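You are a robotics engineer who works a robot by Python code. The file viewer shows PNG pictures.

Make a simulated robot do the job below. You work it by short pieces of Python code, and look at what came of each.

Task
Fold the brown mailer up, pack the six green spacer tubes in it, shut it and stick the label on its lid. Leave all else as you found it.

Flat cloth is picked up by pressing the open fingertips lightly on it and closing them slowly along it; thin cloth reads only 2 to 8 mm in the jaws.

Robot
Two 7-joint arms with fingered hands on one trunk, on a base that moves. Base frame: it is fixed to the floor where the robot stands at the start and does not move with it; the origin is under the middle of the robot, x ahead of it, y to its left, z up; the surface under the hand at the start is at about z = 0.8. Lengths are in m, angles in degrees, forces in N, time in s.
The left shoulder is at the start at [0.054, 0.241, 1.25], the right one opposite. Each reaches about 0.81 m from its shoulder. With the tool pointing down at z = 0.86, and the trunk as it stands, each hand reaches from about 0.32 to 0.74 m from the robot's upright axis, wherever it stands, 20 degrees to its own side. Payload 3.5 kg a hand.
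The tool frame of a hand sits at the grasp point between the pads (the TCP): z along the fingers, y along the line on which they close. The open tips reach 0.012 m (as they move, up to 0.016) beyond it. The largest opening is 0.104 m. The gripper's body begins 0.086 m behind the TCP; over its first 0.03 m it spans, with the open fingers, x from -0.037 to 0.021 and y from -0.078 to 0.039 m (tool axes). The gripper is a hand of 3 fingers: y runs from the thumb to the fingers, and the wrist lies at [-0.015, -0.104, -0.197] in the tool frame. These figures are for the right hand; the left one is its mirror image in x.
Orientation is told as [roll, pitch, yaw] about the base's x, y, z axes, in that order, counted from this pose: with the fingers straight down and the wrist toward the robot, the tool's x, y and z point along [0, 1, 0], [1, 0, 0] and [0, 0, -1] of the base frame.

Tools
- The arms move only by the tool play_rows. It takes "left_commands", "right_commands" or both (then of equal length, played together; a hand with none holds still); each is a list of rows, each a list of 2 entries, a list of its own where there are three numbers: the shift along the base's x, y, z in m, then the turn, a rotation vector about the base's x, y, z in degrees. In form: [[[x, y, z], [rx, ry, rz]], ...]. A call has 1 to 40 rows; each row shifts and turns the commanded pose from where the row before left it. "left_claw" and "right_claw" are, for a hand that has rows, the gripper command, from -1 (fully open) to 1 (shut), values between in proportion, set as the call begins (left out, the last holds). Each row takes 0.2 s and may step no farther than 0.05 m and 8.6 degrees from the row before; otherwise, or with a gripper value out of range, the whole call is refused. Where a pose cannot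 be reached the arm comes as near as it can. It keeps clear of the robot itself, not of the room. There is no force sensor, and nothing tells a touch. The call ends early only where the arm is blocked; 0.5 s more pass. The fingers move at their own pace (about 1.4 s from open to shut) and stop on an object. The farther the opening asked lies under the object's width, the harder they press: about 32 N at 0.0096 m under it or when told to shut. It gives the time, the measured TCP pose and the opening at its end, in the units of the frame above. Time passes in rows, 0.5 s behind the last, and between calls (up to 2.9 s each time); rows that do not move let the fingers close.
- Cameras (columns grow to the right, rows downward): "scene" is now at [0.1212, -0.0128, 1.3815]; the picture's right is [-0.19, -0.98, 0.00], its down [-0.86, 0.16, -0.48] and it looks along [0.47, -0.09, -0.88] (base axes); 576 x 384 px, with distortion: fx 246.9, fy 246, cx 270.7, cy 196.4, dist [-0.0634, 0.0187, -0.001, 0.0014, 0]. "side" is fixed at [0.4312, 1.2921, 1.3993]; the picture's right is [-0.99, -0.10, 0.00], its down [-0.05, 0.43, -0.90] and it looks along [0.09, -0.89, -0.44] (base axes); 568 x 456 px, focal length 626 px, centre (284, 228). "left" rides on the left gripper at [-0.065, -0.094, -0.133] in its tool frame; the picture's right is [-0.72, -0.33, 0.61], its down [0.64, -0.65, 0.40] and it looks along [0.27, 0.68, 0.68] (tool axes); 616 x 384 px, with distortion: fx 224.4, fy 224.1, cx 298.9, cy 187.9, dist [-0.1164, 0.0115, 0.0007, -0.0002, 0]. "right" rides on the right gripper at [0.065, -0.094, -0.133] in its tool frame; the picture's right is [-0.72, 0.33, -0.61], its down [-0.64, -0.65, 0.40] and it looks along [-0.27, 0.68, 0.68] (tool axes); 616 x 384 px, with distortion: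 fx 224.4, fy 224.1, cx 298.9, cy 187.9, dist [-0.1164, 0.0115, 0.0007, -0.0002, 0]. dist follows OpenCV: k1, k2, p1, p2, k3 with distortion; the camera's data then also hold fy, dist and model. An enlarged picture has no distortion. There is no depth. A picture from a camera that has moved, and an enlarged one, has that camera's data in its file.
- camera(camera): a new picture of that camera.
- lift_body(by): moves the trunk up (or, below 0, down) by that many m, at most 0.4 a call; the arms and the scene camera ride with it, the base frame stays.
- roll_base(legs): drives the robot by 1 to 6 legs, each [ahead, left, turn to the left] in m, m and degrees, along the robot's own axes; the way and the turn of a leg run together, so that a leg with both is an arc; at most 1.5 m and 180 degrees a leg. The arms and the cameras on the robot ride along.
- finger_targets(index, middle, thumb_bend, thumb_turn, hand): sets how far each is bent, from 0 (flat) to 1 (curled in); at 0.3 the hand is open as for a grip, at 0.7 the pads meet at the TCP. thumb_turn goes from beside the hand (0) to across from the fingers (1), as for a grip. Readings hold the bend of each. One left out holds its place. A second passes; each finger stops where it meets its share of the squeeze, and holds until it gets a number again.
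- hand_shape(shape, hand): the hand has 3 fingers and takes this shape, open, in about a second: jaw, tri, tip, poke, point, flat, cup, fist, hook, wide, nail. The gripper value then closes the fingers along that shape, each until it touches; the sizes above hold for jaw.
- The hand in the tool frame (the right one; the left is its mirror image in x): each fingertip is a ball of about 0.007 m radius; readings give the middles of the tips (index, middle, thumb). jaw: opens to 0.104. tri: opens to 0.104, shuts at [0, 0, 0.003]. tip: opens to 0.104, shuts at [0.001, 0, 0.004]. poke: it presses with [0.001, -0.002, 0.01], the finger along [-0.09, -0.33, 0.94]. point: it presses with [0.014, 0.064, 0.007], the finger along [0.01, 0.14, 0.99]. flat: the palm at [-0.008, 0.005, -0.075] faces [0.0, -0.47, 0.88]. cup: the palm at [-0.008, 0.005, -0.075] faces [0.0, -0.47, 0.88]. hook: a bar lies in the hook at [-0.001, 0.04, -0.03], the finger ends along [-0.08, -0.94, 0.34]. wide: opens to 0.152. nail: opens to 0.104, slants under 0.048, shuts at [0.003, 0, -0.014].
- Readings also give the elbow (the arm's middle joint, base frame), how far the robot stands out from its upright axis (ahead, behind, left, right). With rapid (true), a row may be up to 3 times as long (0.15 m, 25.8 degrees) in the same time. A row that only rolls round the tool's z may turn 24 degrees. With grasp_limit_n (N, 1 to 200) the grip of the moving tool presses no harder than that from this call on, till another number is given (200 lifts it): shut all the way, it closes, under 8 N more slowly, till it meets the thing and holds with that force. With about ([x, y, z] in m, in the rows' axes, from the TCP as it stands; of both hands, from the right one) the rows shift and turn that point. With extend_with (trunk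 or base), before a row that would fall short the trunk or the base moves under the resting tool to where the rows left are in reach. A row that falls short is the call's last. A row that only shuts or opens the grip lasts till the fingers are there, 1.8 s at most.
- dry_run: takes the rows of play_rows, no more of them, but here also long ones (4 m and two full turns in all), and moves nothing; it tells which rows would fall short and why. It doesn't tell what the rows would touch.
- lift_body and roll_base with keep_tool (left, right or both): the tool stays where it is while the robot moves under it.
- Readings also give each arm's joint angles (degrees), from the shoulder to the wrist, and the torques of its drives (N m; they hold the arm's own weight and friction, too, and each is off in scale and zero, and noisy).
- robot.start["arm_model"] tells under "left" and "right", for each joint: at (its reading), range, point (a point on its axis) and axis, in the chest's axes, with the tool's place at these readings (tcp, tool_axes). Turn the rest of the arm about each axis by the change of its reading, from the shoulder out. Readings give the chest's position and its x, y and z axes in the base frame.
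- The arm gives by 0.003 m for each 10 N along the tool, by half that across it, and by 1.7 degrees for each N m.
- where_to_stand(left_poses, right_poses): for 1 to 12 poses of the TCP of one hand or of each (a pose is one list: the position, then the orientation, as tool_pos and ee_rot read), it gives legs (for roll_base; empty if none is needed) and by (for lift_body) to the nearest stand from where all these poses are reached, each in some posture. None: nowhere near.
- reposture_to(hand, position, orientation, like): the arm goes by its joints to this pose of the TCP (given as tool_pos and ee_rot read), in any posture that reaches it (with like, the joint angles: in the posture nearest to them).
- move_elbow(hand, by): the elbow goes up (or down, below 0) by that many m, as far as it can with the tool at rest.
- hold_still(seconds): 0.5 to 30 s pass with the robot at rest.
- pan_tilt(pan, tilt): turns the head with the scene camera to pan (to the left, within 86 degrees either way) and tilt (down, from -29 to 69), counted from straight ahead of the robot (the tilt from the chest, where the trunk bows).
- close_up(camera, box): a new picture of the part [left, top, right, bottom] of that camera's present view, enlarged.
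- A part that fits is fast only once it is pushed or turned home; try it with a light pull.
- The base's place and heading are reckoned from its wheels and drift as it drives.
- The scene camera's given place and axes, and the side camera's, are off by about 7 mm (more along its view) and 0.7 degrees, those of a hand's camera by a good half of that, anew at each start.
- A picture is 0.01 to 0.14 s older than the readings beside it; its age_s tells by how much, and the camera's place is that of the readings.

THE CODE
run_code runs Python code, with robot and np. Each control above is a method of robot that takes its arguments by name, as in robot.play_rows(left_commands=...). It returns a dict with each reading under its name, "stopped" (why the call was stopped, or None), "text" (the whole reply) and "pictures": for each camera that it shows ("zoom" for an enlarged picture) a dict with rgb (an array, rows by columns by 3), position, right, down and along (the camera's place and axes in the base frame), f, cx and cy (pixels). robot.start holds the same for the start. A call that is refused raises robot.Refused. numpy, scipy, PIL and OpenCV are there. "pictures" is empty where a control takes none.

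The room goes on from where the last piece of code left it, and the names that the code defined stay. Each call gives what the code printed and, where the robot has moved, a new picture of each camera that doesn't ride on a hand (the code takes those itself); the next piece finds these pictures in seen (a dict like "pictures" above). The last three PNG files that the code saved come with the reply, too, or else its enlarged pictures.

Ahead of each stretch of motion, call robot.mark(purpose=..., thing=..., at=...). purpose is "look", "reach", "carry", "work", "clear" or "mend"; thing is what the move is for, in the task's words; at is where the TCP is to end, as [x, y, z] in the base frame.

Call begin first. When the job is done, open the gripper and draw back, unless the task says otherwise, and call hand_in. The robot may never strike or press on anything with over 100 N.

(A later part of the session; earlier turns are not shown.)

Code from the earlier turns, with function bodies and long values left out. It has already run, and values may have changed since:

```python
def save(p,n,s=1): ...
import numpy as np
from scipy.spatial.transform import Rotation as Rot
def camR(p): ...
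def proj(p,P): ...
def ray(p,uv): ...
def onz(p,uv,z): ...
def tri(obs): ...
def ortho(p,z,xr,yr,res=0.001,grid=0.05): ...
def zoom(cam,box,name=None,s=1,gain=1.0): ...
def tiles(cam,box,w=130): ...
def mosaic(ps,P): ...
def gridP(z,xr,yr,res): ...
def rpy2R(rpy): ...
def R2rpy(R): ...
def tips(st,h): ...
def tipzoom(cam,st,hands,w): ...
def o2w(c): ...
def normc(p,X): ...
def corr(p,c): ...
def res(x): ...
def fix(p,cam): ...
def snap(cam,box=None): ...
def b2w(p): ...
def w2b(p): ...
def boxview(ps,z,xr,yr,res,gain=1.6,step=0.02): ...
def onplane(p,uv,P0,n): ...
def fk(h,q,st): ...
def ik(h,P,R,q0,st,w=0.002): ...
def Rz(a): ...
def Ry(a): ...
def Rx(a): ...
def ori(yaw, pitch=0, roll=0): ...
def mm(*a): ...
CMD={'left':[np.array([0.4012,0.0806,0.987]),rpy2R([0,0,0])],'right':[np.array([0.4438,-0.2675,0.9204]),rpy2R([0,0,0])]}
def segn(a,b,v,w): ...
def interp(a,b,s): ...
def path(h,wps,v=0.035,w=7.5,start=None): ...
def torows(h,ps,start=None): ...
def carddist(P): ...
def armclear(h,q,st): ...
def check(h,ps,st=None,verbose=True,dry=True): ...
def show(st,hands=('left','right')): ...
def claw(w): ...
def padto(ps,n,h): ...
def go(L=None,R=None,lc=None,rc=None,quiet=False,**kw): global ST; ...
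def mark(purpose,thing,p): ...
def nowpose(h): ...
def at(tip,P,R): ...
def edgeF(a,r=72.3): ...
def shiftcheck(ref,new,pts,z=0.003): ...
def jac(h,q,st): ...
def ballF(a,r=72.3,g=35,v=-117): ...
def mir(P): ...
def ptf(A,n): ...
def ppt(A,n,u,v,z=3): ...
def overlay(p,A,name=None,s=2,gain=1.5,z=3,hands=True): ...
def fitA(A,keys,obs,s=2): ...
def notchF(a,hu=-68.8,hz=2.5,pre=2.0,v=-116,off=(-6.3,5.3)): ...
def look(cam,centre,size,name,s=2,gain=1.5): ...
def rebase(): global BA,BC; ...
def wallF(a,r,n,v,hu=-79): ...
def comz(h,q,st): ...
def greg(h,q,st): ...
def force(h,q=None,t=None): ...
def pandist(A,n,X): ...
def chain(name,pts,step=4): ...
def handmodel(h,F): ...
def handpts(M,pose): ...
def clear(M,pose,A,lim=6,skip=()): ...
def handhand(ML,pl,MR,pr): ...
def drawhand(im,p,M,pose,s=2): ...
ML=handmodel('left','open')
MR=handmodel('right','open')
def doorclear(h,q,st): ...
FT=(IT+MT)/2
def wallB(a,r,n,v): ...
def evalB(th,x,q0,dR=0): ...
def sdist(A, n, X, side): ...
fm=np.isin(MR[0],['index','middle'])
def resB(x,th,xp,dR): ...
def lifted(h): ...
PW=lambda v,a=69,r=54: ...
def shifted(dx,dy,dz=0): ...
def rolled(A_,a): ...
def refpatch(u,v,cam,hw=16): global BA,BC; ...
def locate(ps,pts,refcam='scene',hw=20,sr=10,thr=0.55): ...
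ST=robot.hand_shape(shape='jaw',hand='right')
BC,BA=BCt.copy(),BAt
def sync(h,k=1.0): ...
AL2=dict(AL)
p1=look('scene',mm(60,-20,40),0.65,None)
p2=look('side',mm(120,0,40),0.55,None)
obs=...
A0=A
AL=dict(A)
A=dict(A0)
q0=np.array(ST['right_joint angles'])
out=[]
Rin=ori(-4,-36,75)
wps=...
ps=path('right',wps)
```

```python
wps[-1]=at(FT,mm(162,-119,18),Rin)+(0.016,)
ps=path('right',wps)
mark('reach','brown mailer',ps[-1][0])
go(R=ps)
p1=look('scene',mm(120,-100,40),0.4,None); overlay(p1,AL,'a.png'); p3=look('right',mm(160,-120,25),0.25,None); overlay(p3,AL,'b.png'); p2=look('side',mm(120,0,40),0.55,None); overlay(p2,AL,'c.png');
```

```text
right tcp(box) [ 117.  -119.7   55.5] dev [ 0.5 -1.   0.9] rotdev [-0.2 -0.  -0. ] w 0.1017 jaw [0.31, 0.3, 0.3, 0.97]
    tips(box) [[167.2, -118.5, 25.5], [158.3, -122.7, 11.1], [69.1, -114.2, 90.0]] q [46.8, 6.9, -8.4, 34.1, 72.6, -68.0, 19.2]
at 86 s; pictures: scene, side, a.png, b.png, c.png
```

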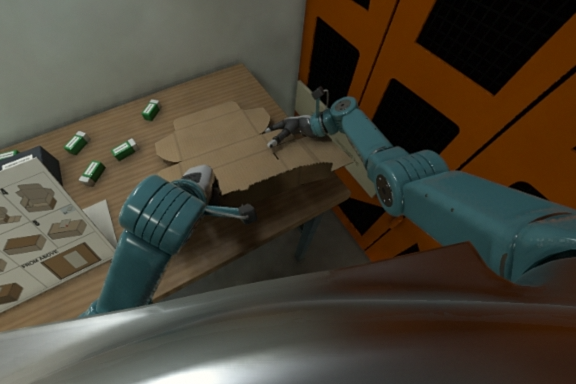

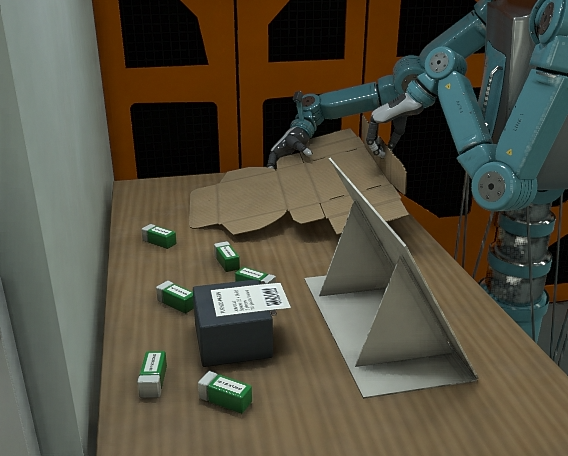

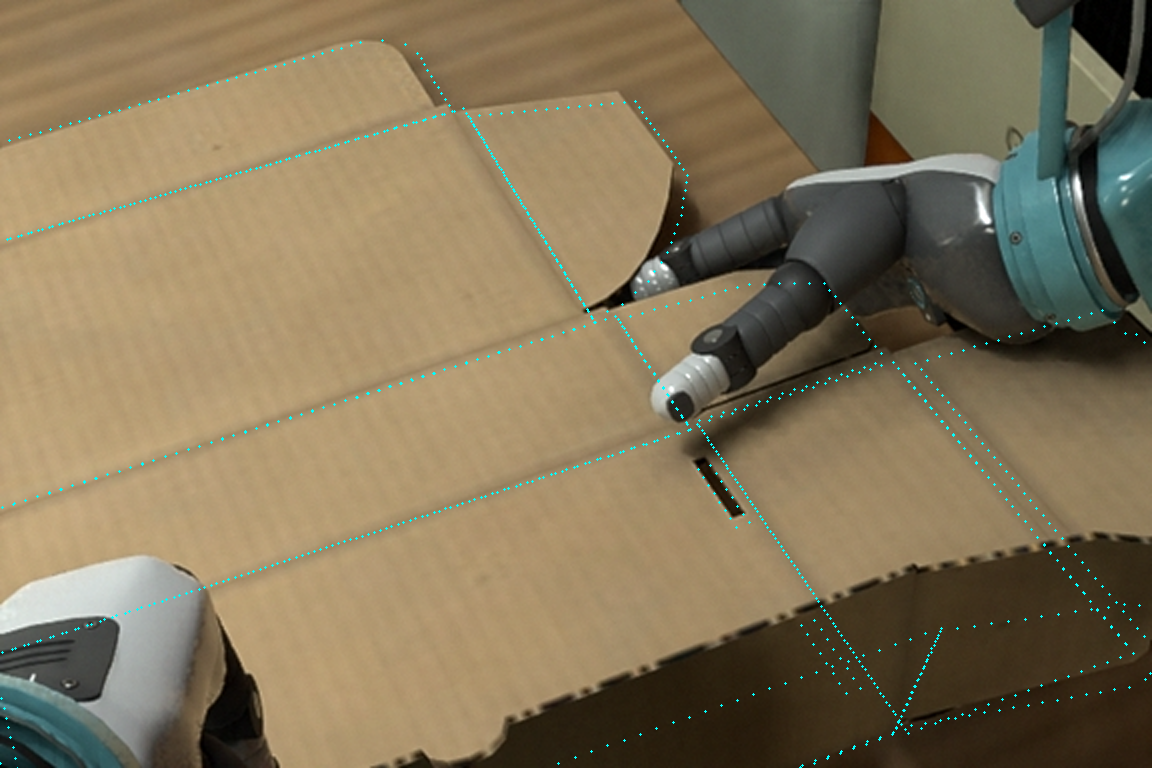

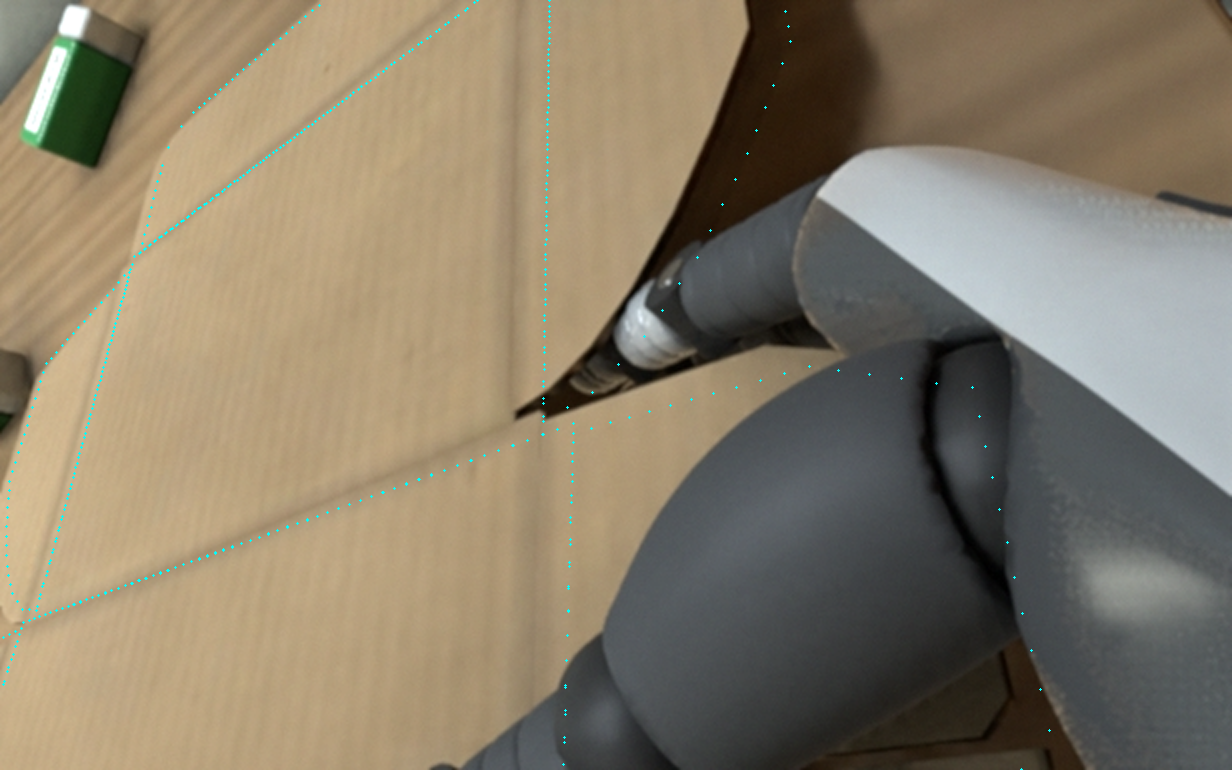

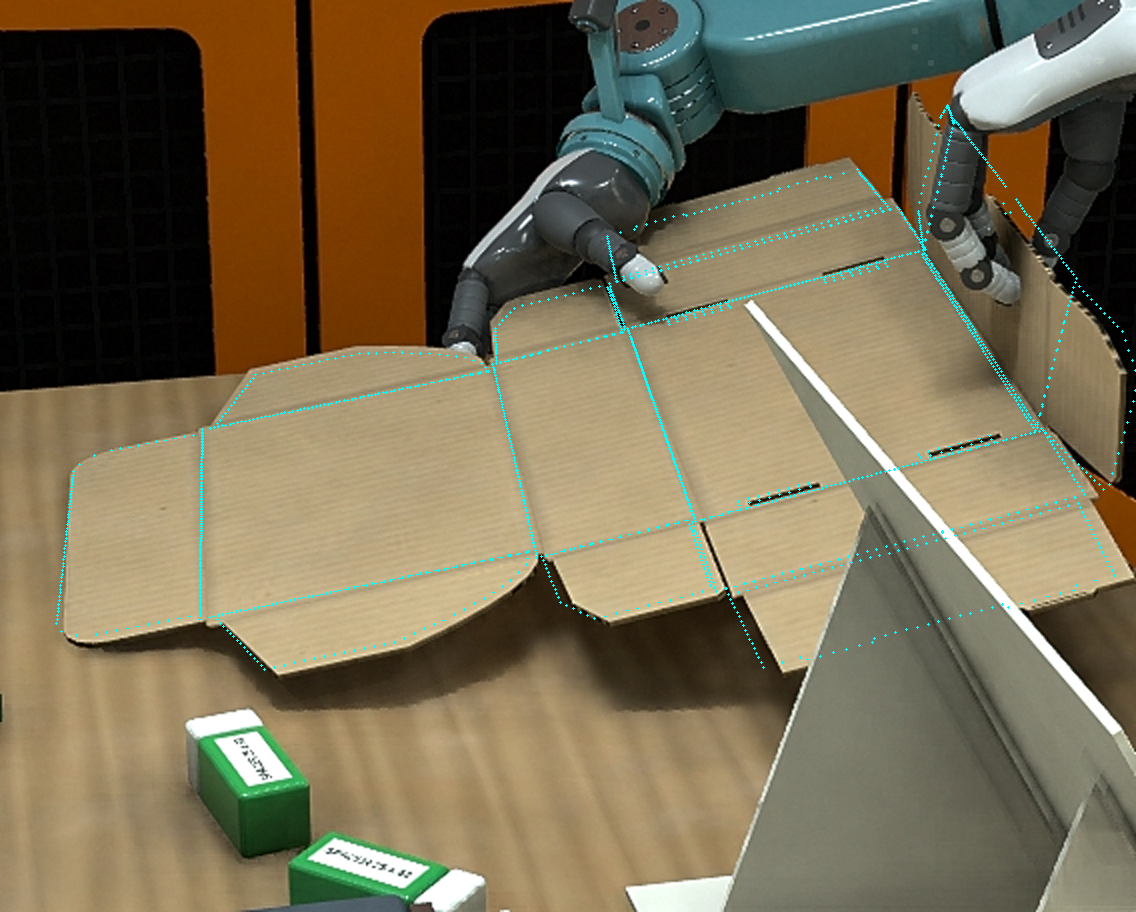

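```python
cur=CMD['left']
e=(cur[0]+Rz(BA)@np.array((-3,-2,-92))/1000,cur[1]); ps=path('left',[e],v=0.016); check('left',ps)
mark('carry','brown mailer',e[0])
go(L=ps)
AL2=dict(AL); AL2.update(z=11,ry=-7,v=3,u=-3,yaw=1,B=0,lid=-3,F=85)
p1=look('scene',mm(60,-20,40),0.65,None); overlay(p1,AL2,'a.png'); p3=look('right',mm(160,-120,25),0.25,None); overlay(p3,None,'b.png'); p2=look('side',mm(120,0,40),0.55,None); overlay(p2,AL2,'c.png');
```

```text
left n 6 q [  8.  14. -50. 127. -17. -92.  54.] err 0.0 card clear 0.203 elbow [0.09 0.19 0.95]
   dry: every row is in reach
left 
left tcp(box) [-83.6  62.2  57.6] dev [ 0.5  1.8 -0.2] rotdev [-0.3 -0.   0.1] w 0.0012 jaw [0.68, 0.7, 0.7, 1.0]
    tips(box) [[-74.2, 54.3, 53.6], [-74.1, 71.6, 52.9], [-87.4, 61.6, 56.1]] q [7.9, 14.7, -49.9, 126.8, -16.1, -91.6, 53.9]
at 88 s; pictures: scene, side, a.png, b.png, c.png
```

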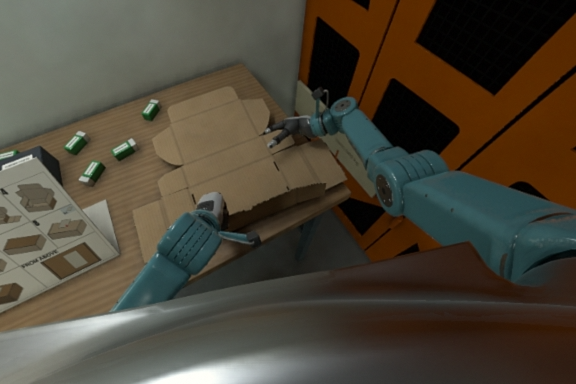

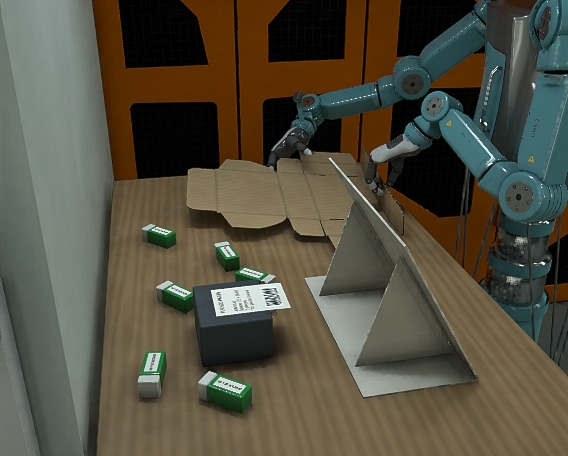

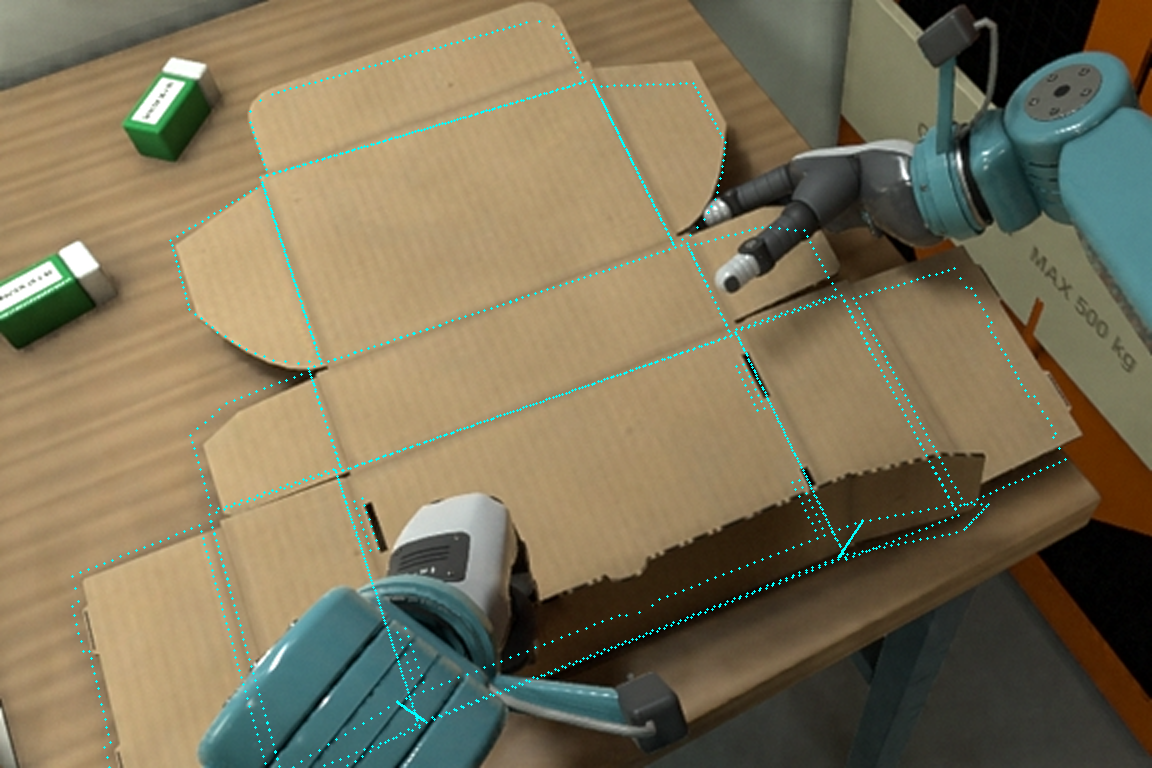

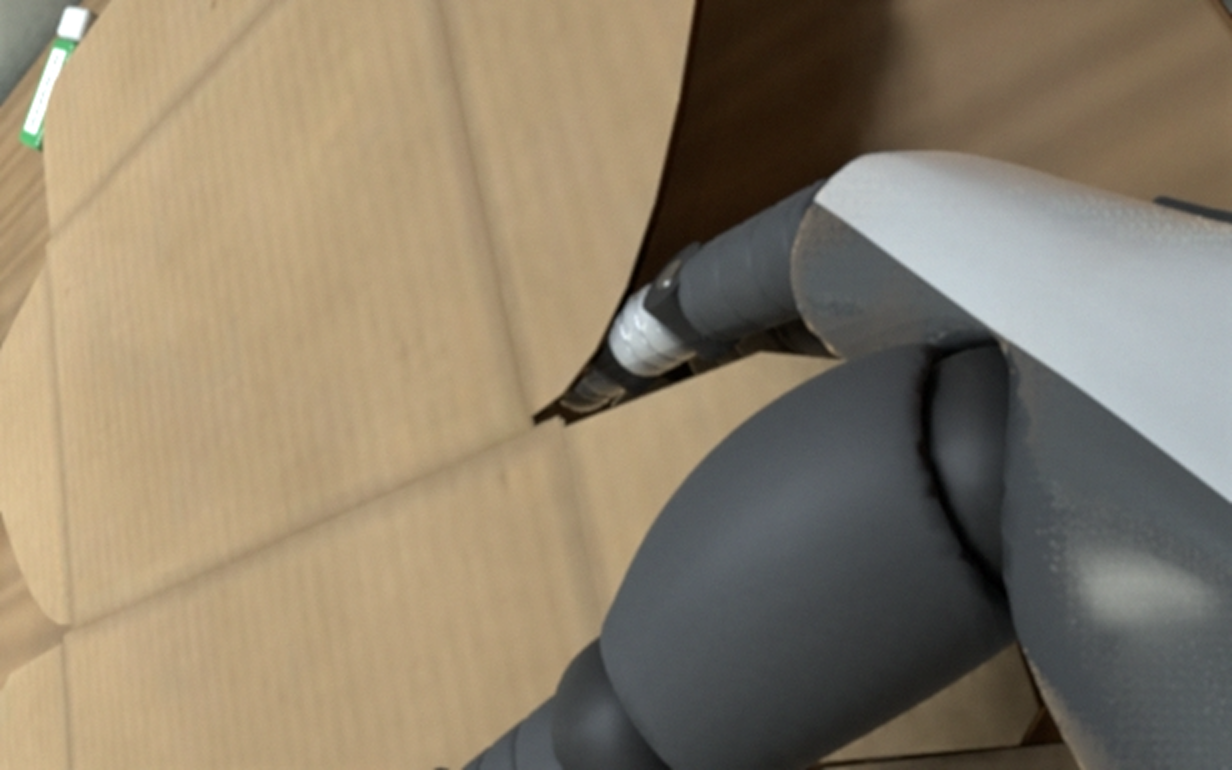

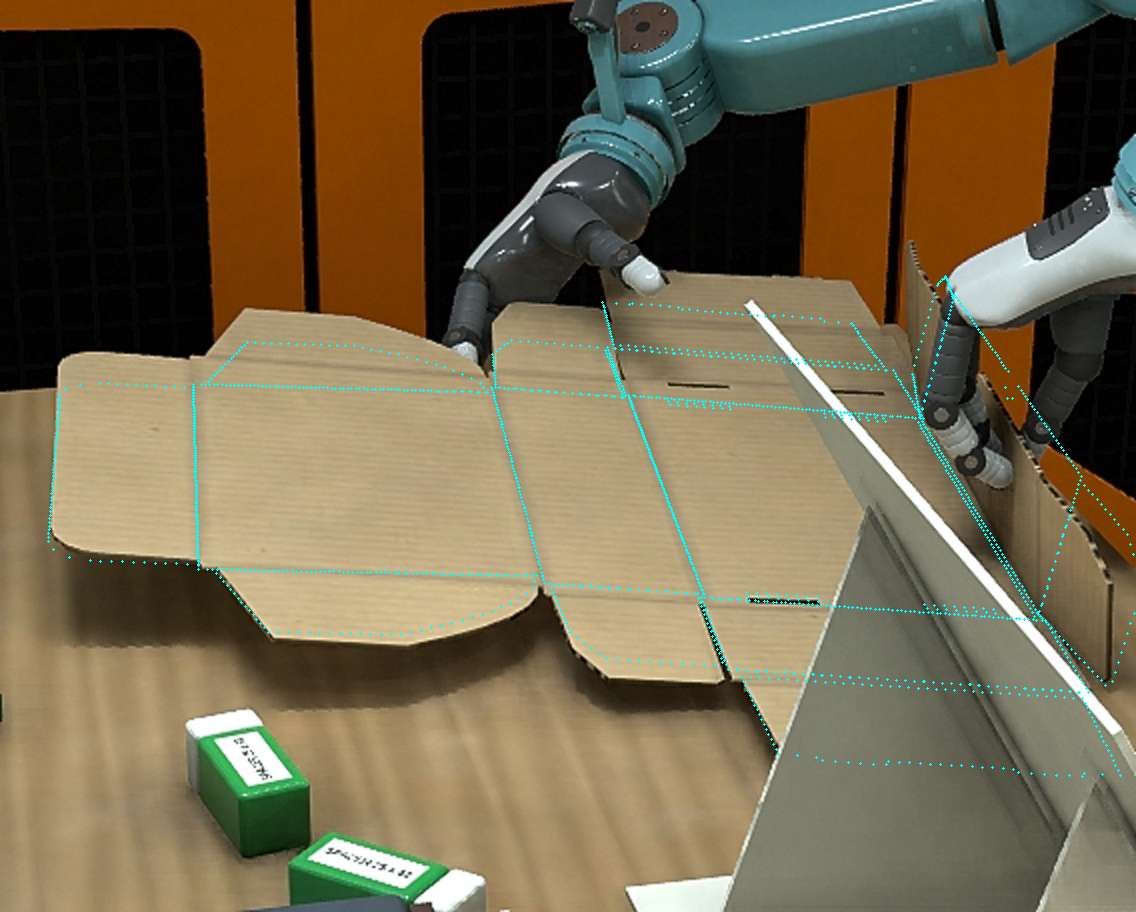

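```python
obs=[(p1,'base',(41.7,-118.8),(755,376)),(p1,'base',(41.7,118.8),(375,527)),(p2,'base',(41.7,118.8),(783,601)),(p2,'base',(41.7,-118.8),(698,385)),
(p1,'iR',(-72.6,-275.3),(1081,435)),(p2,'iR',(-72.6,-275.3),(850,281)),(p1,'iL',(72.6,275.3),(81,580)),
(p1,'lid',(305.4,114.3),(262,178)),(p2,'lid',(305.4,114.3),(199,568)),(p1,'lid',(305.4,-114.3),(588,62)),(p2,'lid',(305.4,-114.3),(190,356)),(p1,'dR',(276.5,-178),(693,61)),(p2,'dR',(276.5,-178),(245,309)),(p1,'dL',(276.5,178),(174,245)),
(p1,'B',(153,-115),(678,234)),(p2,'B',(153,115),(541,586))]
AL=fitA(AL2,['u','v','z','yaw','rx','ry','B','lid','oR','oL'],obs); AL['F']=66
print([ppt(AL,*q,0).round(0) for q in (('base',-79,-122),('base',-79,122),('base',79,-122),('base',79,122))])
RH=ori(-75,0,42); hold=(mm(-12,78,7),RH)
wps=[(mm(-88,64,96),ori(-12,0,0)),(mm(-45,72,100),ori(-42,0,16)),(mm(-22,78,62),ori(-68,0,36)),(mm(-12,78,32),RH)]
ps=path('left',wps); check('left',ps+[hold])
for p in ps: print(clear(ML,p,AL,8),handhand(ML,p,MR,CMD['right']))
print(clear(ML,hold,{'F':64,'B':135,'eFL':-10},8))
```

```text
{'u': -3.0, 'v': -1.2, 'z': 13.1, 'yaw': 1.8, 'rx': -3.7, 'ry': -7.9, 'B': -2.3, 'lid': 0.6, 'oR': 1.7, 'oL': 4.4} res [0.7 0.1 0.7 0.2 0.2 0.2 0.  0.7 0.9 0.6 0.9 0.6 0.6 1.  0.6 0.6]
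[array([ -78., -125.,   10.]), array([-84., 118.,  -6.]), array([  78., -120.,   32.]), array([ 72., 123.,  16.])]
left n 15 q [ 25.  33. -72. 113. -19. -57.   9.] err 0.0 card clear 0.155 elbow [0.15 0.27 1.  ]
   dry: every row is in reach
left 
{} 172.2
{} 173.2
{} 166.5
{} 160.3
{} 154.8
{} 149.8
{} 145.6
{} 141.1
{} 137.2
{} 134.2
{} 132.1
{} 131.1
{} 131.2
{'index/base': 2.9} 133.0
{'index/base': -7.0, 'thumb/base': 1.4, 'middle/base': 1.4, 'palm/F': 6.8, 'thumb/oL': -5.7, 'index/table': -6.8, 'thumb/table': -2.7, 'middle/table': 4.4}
at 88 s; pictures: scene, side
```

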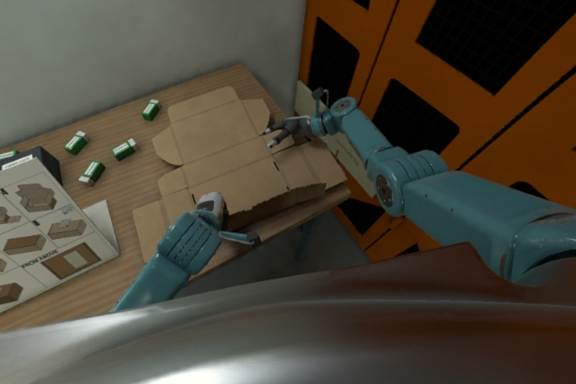

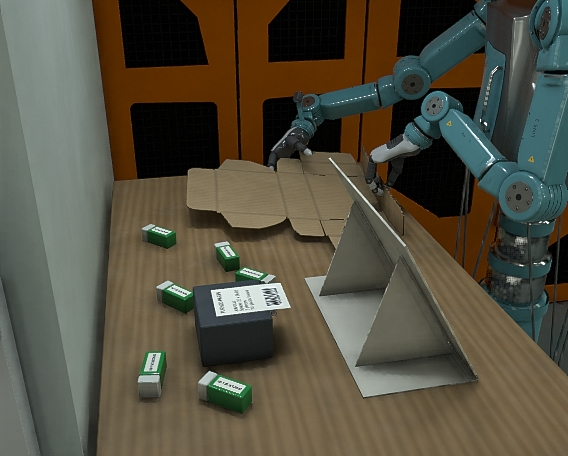

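```python
mark('reach','brown mailer',hold[0])
go(L=[CMD['left']]*2+ps,lc=-1)
p1=look('scene',mm(60,-20,40),0.65,None); overlay(p1,AL,'a.png'); p3=look('right',mm(160,-120,25),0.25,None); overlay(p3,None,'b.png'); p2=look('side',mm(120,0,40),0.55,None); overlay(p2,AL,'c.png');
```

```text
left tcp(box) [-11.6  79.   31.3] dev [ 0.4  1.  -0.7] rotdev [-0.1  0.2  0.1] w 0.098 jaw [0.3, 0.3, 0.34, 0.97]
    tips(box) [[1.5, 22.7, 25.7], [14.0, 25.6, 35.4], [-25.9, 136.3, 30.9]] q [26.6, 34.0, -71.7, 117.6, -15.4, -60.5, 7.3]
at 97 s; pictures: scene, side, a.png, b.png, c.png
```

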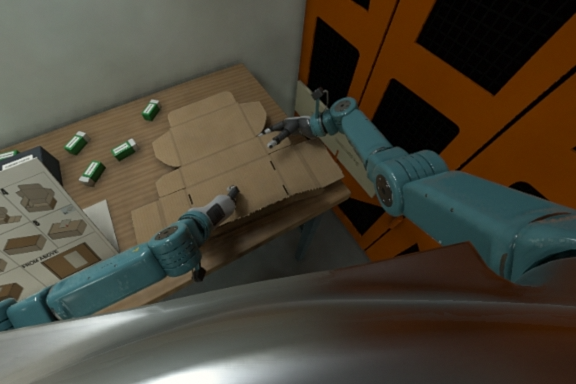

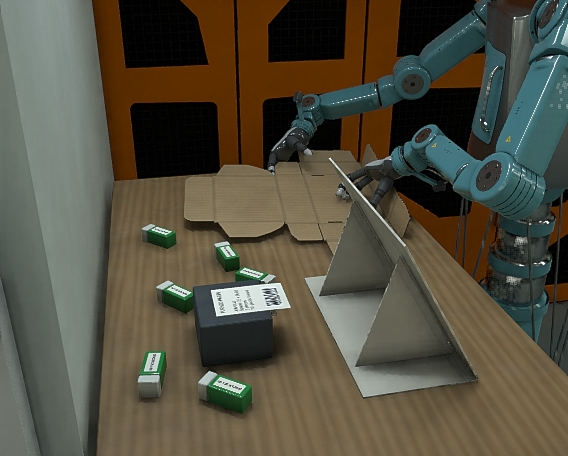

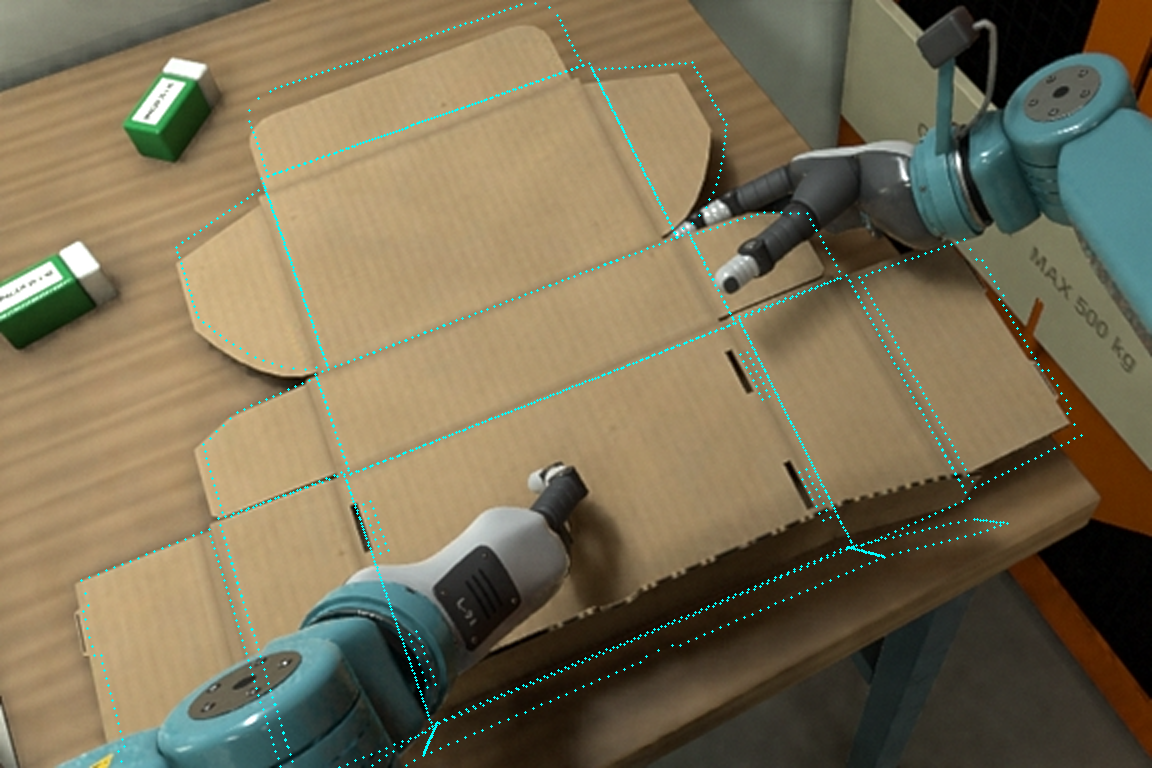

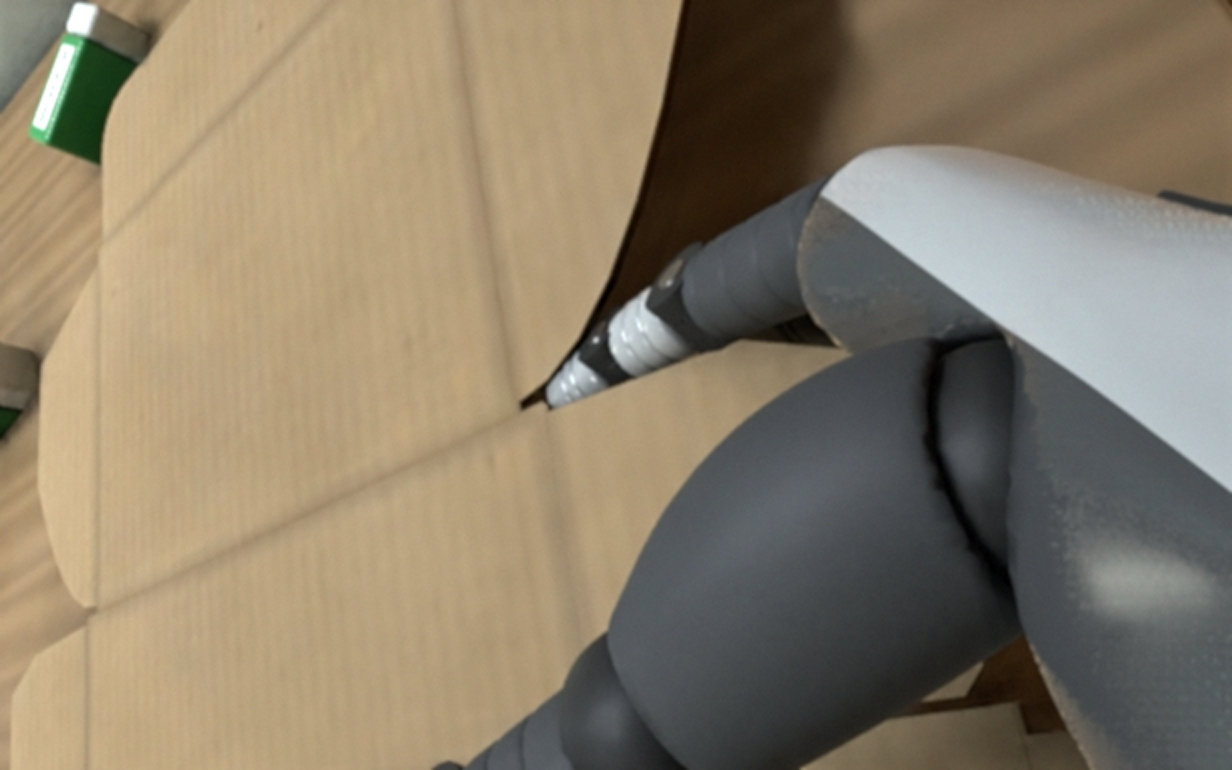

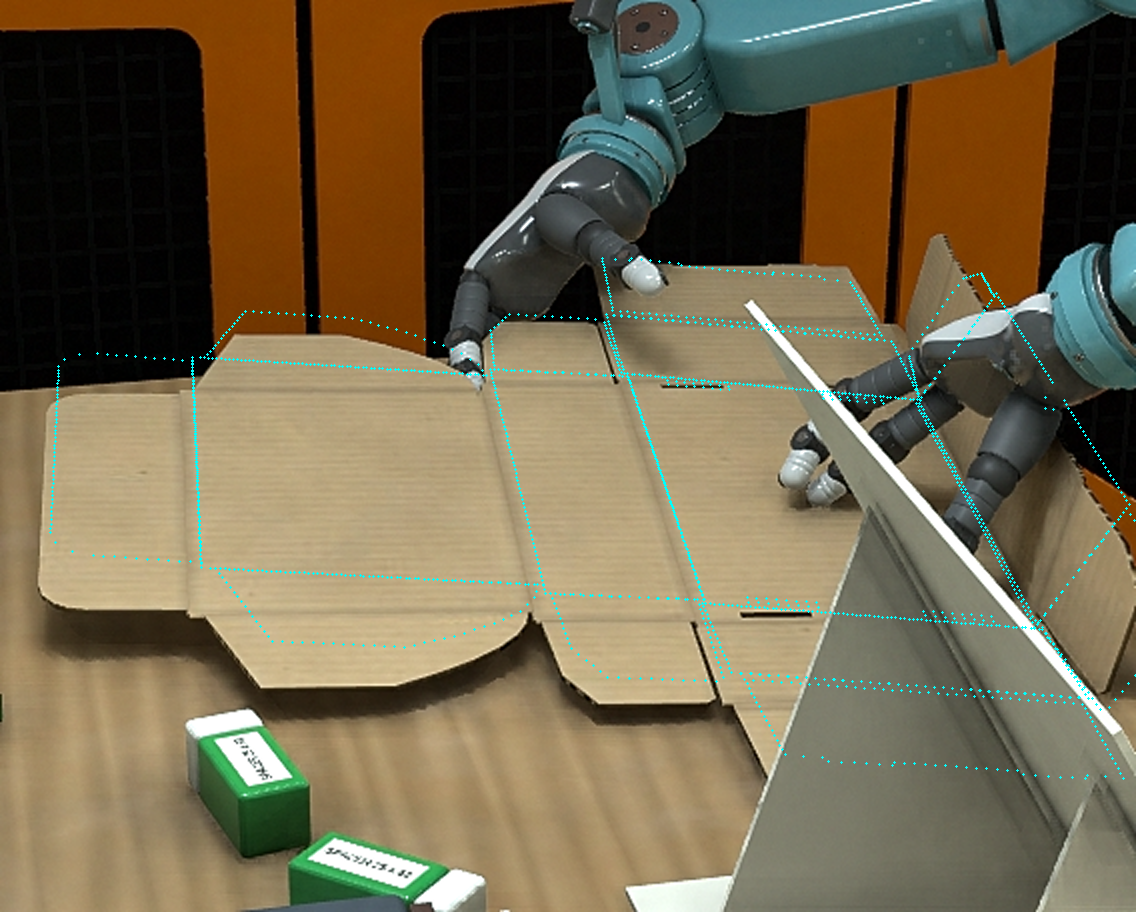

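```python
obs=[(p1,'base',(41.7,-118.8),(739,371)),(p1,'base',(-41.7,-118.8),(799,484)),(p1,'base',(41.7,118.8),(361,527)),(p2,'base',(41.7,118.8),(776,614)),(p2,'base',(41.7,-118.8),(692,386)),
(p1,'iR',(-72.6,-275.3),(1069,426)),(p2,'iR',(-72.6,-275.3),(848,267)),(p1,'iL',(72.6,275.3),(76,582)),
(p1,'lid',(305.4,114.3),(259,198)),(p2,'lid',(305.4,114.3),(188,614)),(p1,'lid',(305.4,-114.3),(577,77)),(p2,'lid',(305.4,-114.3),(180,392)),(p1,'dR',(276.5,-178),(680,72)),(p2,'dR',(276.5,-178),(235,335)),(p1,'dL',(276.5,178),(176,265)),
(p1,'B',(153,-115),(663,238)),(p3,'B',(153,-115),(522,409)),(p2,'B',(153,115),(530,612))]
AL=fitA(AL,['u','v','z','yaw','rx','ry','B','lid','oR','oL','dR'],obs)
print([ppt(AL,*q,0).round(0) for q in (('base',-79,-122),('base',-79,122),('base',79,-122),('base',79,122),('B',152,-120))])
Rb,tb=ptf(AL,'B'); print(((w2b(tips(ST,'right'))*1000-tb)@Rb).round(1)); print(clear(MR,CMD['right'],AL,5)); show(ST,['right'])
look('right',tips(ST,'right')[0],0.07,'a.png',gain=1.8); look('side',tips(ST,'right')[0],0.1,'b.png'); look('scene',tips(ST,'right')[0],0.1,'c.png');
```

```text
{'u': 0.9, 'v': 7.1, 'z': 17.9, 'yaw': 1.4, 'rx': -4.9, 'ry': -1.7, 'B': 1.1, 'lid': -0.4, 'oR': -1.1, 'oL': 3.9, 'dR': 1.4} res [0.1 0.3 0.1 0.6 0.1 1.3 1.1 0.9 1.  0.7 1.2 1.  0.8 0.3 0.9 0.1 2.  0.2]
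[array([ -75., -116.,   26.]), array([-81., 127.,   5.]), array([  83., -112.,   31.]), array([ 77., 131.,  10.]), array([ 155., -109.,   34.])]
[[ 154.  -126.    -6.2]
 [ 152.8 -130.3  -25. ]
 [  67.6 -126.8   57.8]]
{'index/eBR': 0.4, 'middle/eBR': 2.7, 'index/dR': -1.1, 'middle/table': 1.4}
right tcp(box) [ 116.4 -117.9   54.5] dev [-0.2  0.7 -0.1] rotdev [-0.1 -0.1 -0.1] w 0.1009 jaw [0.37, 0.3, 0.33, 0.97]
    tips(box) [[157.8, -115.1, 28.5], [157.7, -120.9, 10.1], [68.3, -112.8, 88.0]] q [46.8, 6.8, -8.3, 33.9, 72.6, -67.9, 19.0]
at 97 s; pictures: a.png, b.png, c.png
```

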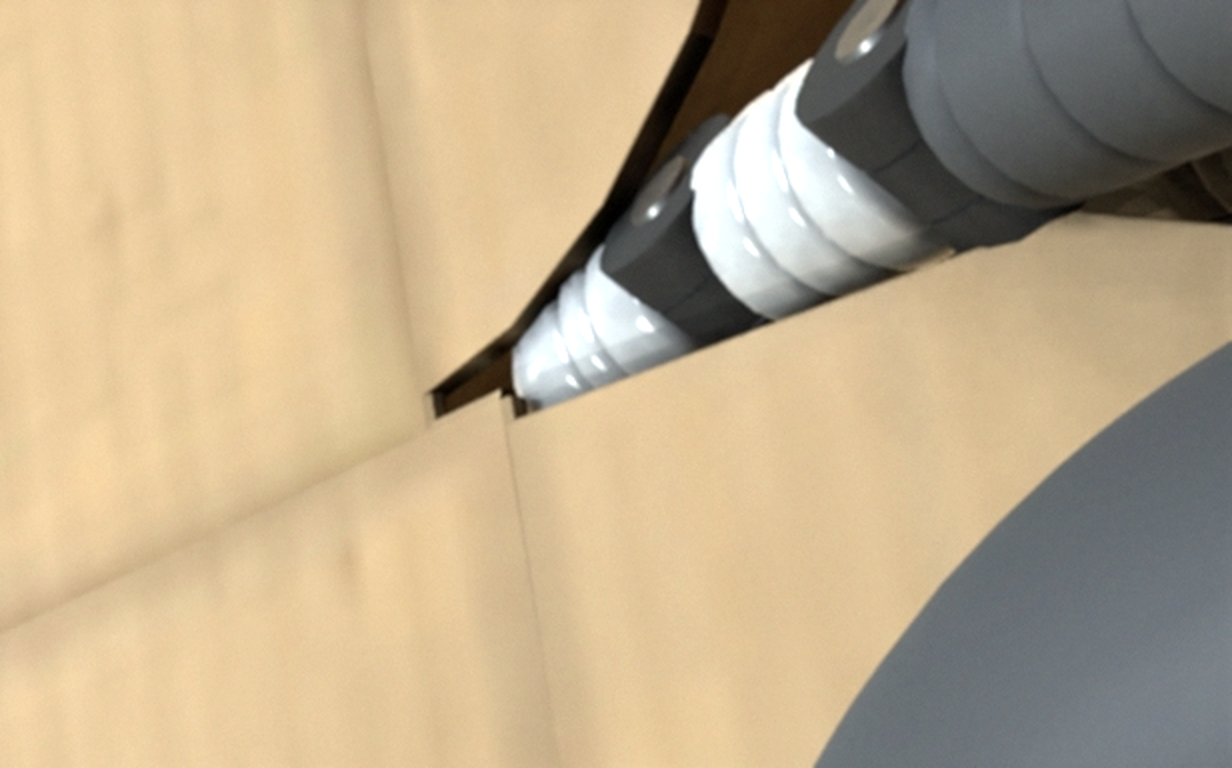

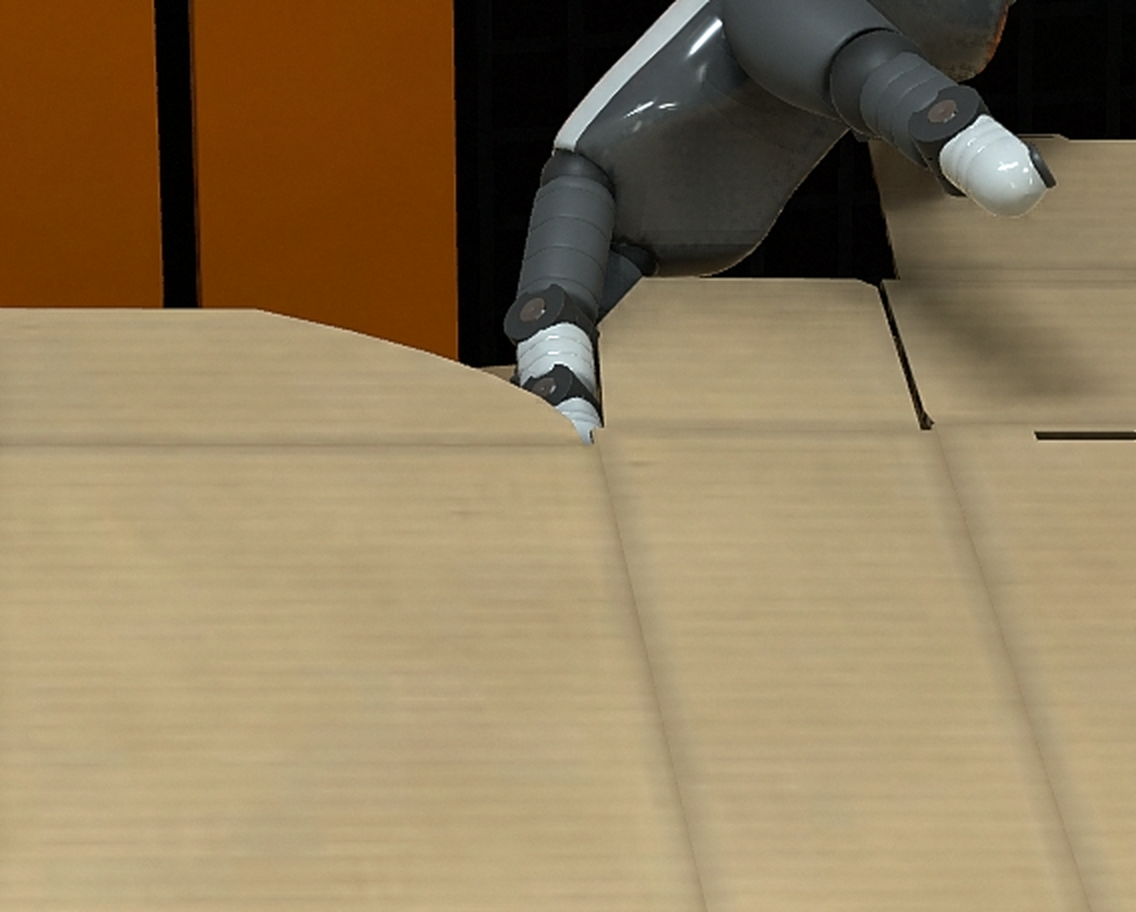

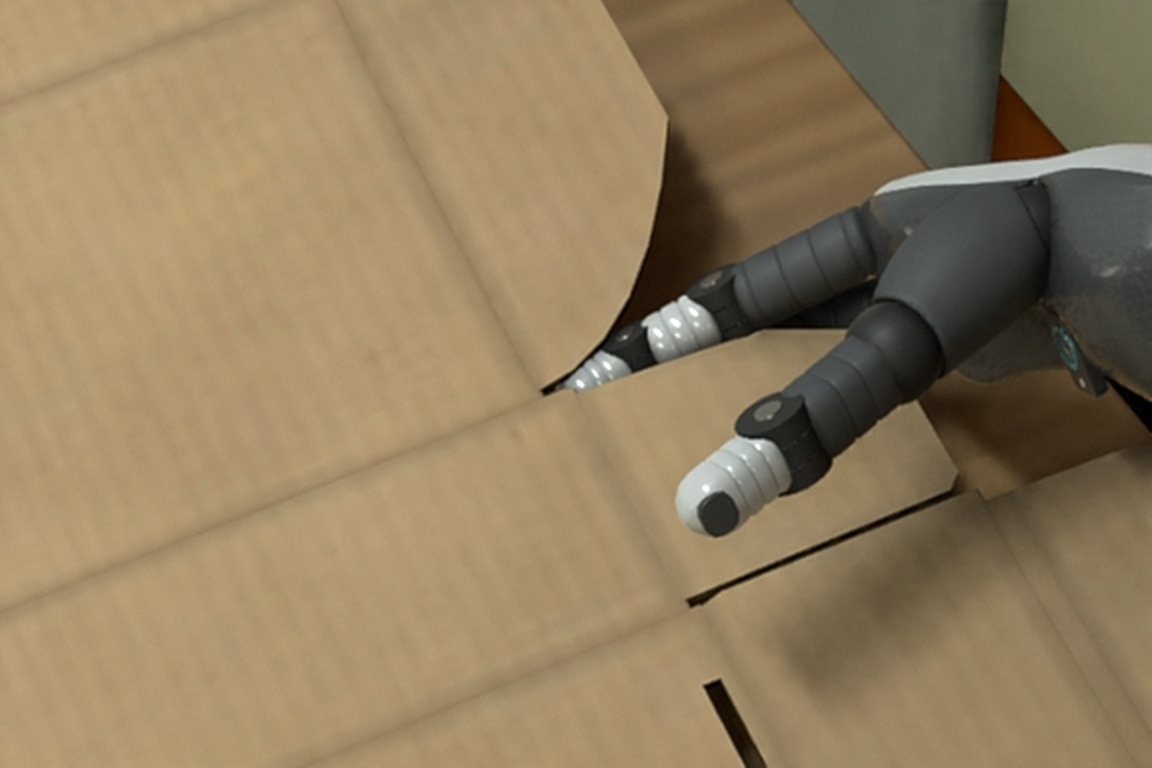

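```python
LI=np.array([-6.6,58.2,3.3])/1000; LT=np.array([0.2,-58.9,2])/1000
def rotabout(pose,P,rv):
    Rr=Rot.from_rotvec(np.radians(rv)).as_matrix(); return (P+Rr@(pose[0]-P),Rr@pose[1])
tl=tips(ST,'left'); d=tl[2]-tl[0]; ax=np.cross([0,0,1],d); ax/=np.linalg.norm(ax)
pin=rotabout(CMD['left'],tl[0],ax*13); pin=(pin[0]+[0,0,0.002]+Rz(BA)@[0.004,0.004,0],pin[1])
print(w2b(pin[0]+pin[1]@LT)*1000,w2b(pin[0]+pin[1]@LI)*1000,clear(ML,pin,dict(AL,F=68),6))
ps=path('left',[pin],v=0.006,w=4); check('left',ps)
mark('mend','brown mailer',pin[0])
go(L=ps)
e=at(FT,mm(162,-105,18.5),ori(-2,-34,81)); pr=path('right',[e],v=0.004,w=2); check('right',pr); print(clear(MR,e,AL,5))
mark('mend','brown mailer',e[0])
go(R=pr)
look('right',tips(ST,'right')[0],0.2,'a.png'); p1=look('scene',mm(60,-20,40),0.65,None); overlay(p1,AL,'b.png'); p2=look('side',mm(120,0,40),0.55,None); overlay(p2,AL,'c.png');
```

```text
[-21.3715 137.4636   6.4677] [ 4.4828 24.9842 27.4501] {'index/base': 1.0, 'thumb/base': -3.8, 'palm/F': 4.0, 'thumb/oL': -8.4, 'thumb/table': -1.9}
left n 4 q [ 18.  38. -67. 114. -31. -43.  22.] err 0.0 card clear 0.154 elbow [0.12 0.3  1.01]
   dry: every row is in reach
left 
left tcp(box) [-6.2 81.2 24.5] dev [ 1.8 -0.7  3.5] rotdev [0.4 0.1 0.3] w 0.0972 jaw [0.3, 0.3, 0.33, 0.99]
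    tips(box) [[5.9, 23.4, 31.1], [19.0, 30.1, 41.3], [-18.1, 139.3, 13.5]] q [18.7, 37.5, -66.7, 114.7, -29.5, -44.2, 21.0]
right n 4 q [ 46.   5.  -5.  30.  77. -67.  13.] err 0.0 card clear 0.422 elbow [ 0.27 -0.37  1.04]
   dry: every row is in reach
right 
{'index/B': 3.3, 'index/lid': 1.2, 'palm/eBR': -2.9, 'index/eBR': -3.0, 'middle/eBR': -2.3, 'index/dR': -4.9, 'middle/table': 0.6}
right tcp(box) [ 116.7 -108.4   53.3] dev [ 1.6 -1.9  0.1] rotdev [-0.1 -0.1 -0.1] w 0.1012 jaw [0.36, 0.3, 0.3, 0.97]
    tips(box) [[161.2, -104.7, 29.8], [159.8, -108.8, 10.5], [67.2, -104.6, 86.4]] q [46.3, 5.4, -5.1, 30.3, 76.5, -67.1, 13.6]
at 105 s; pictures: scene, side, a.png, b.png, c.png
```

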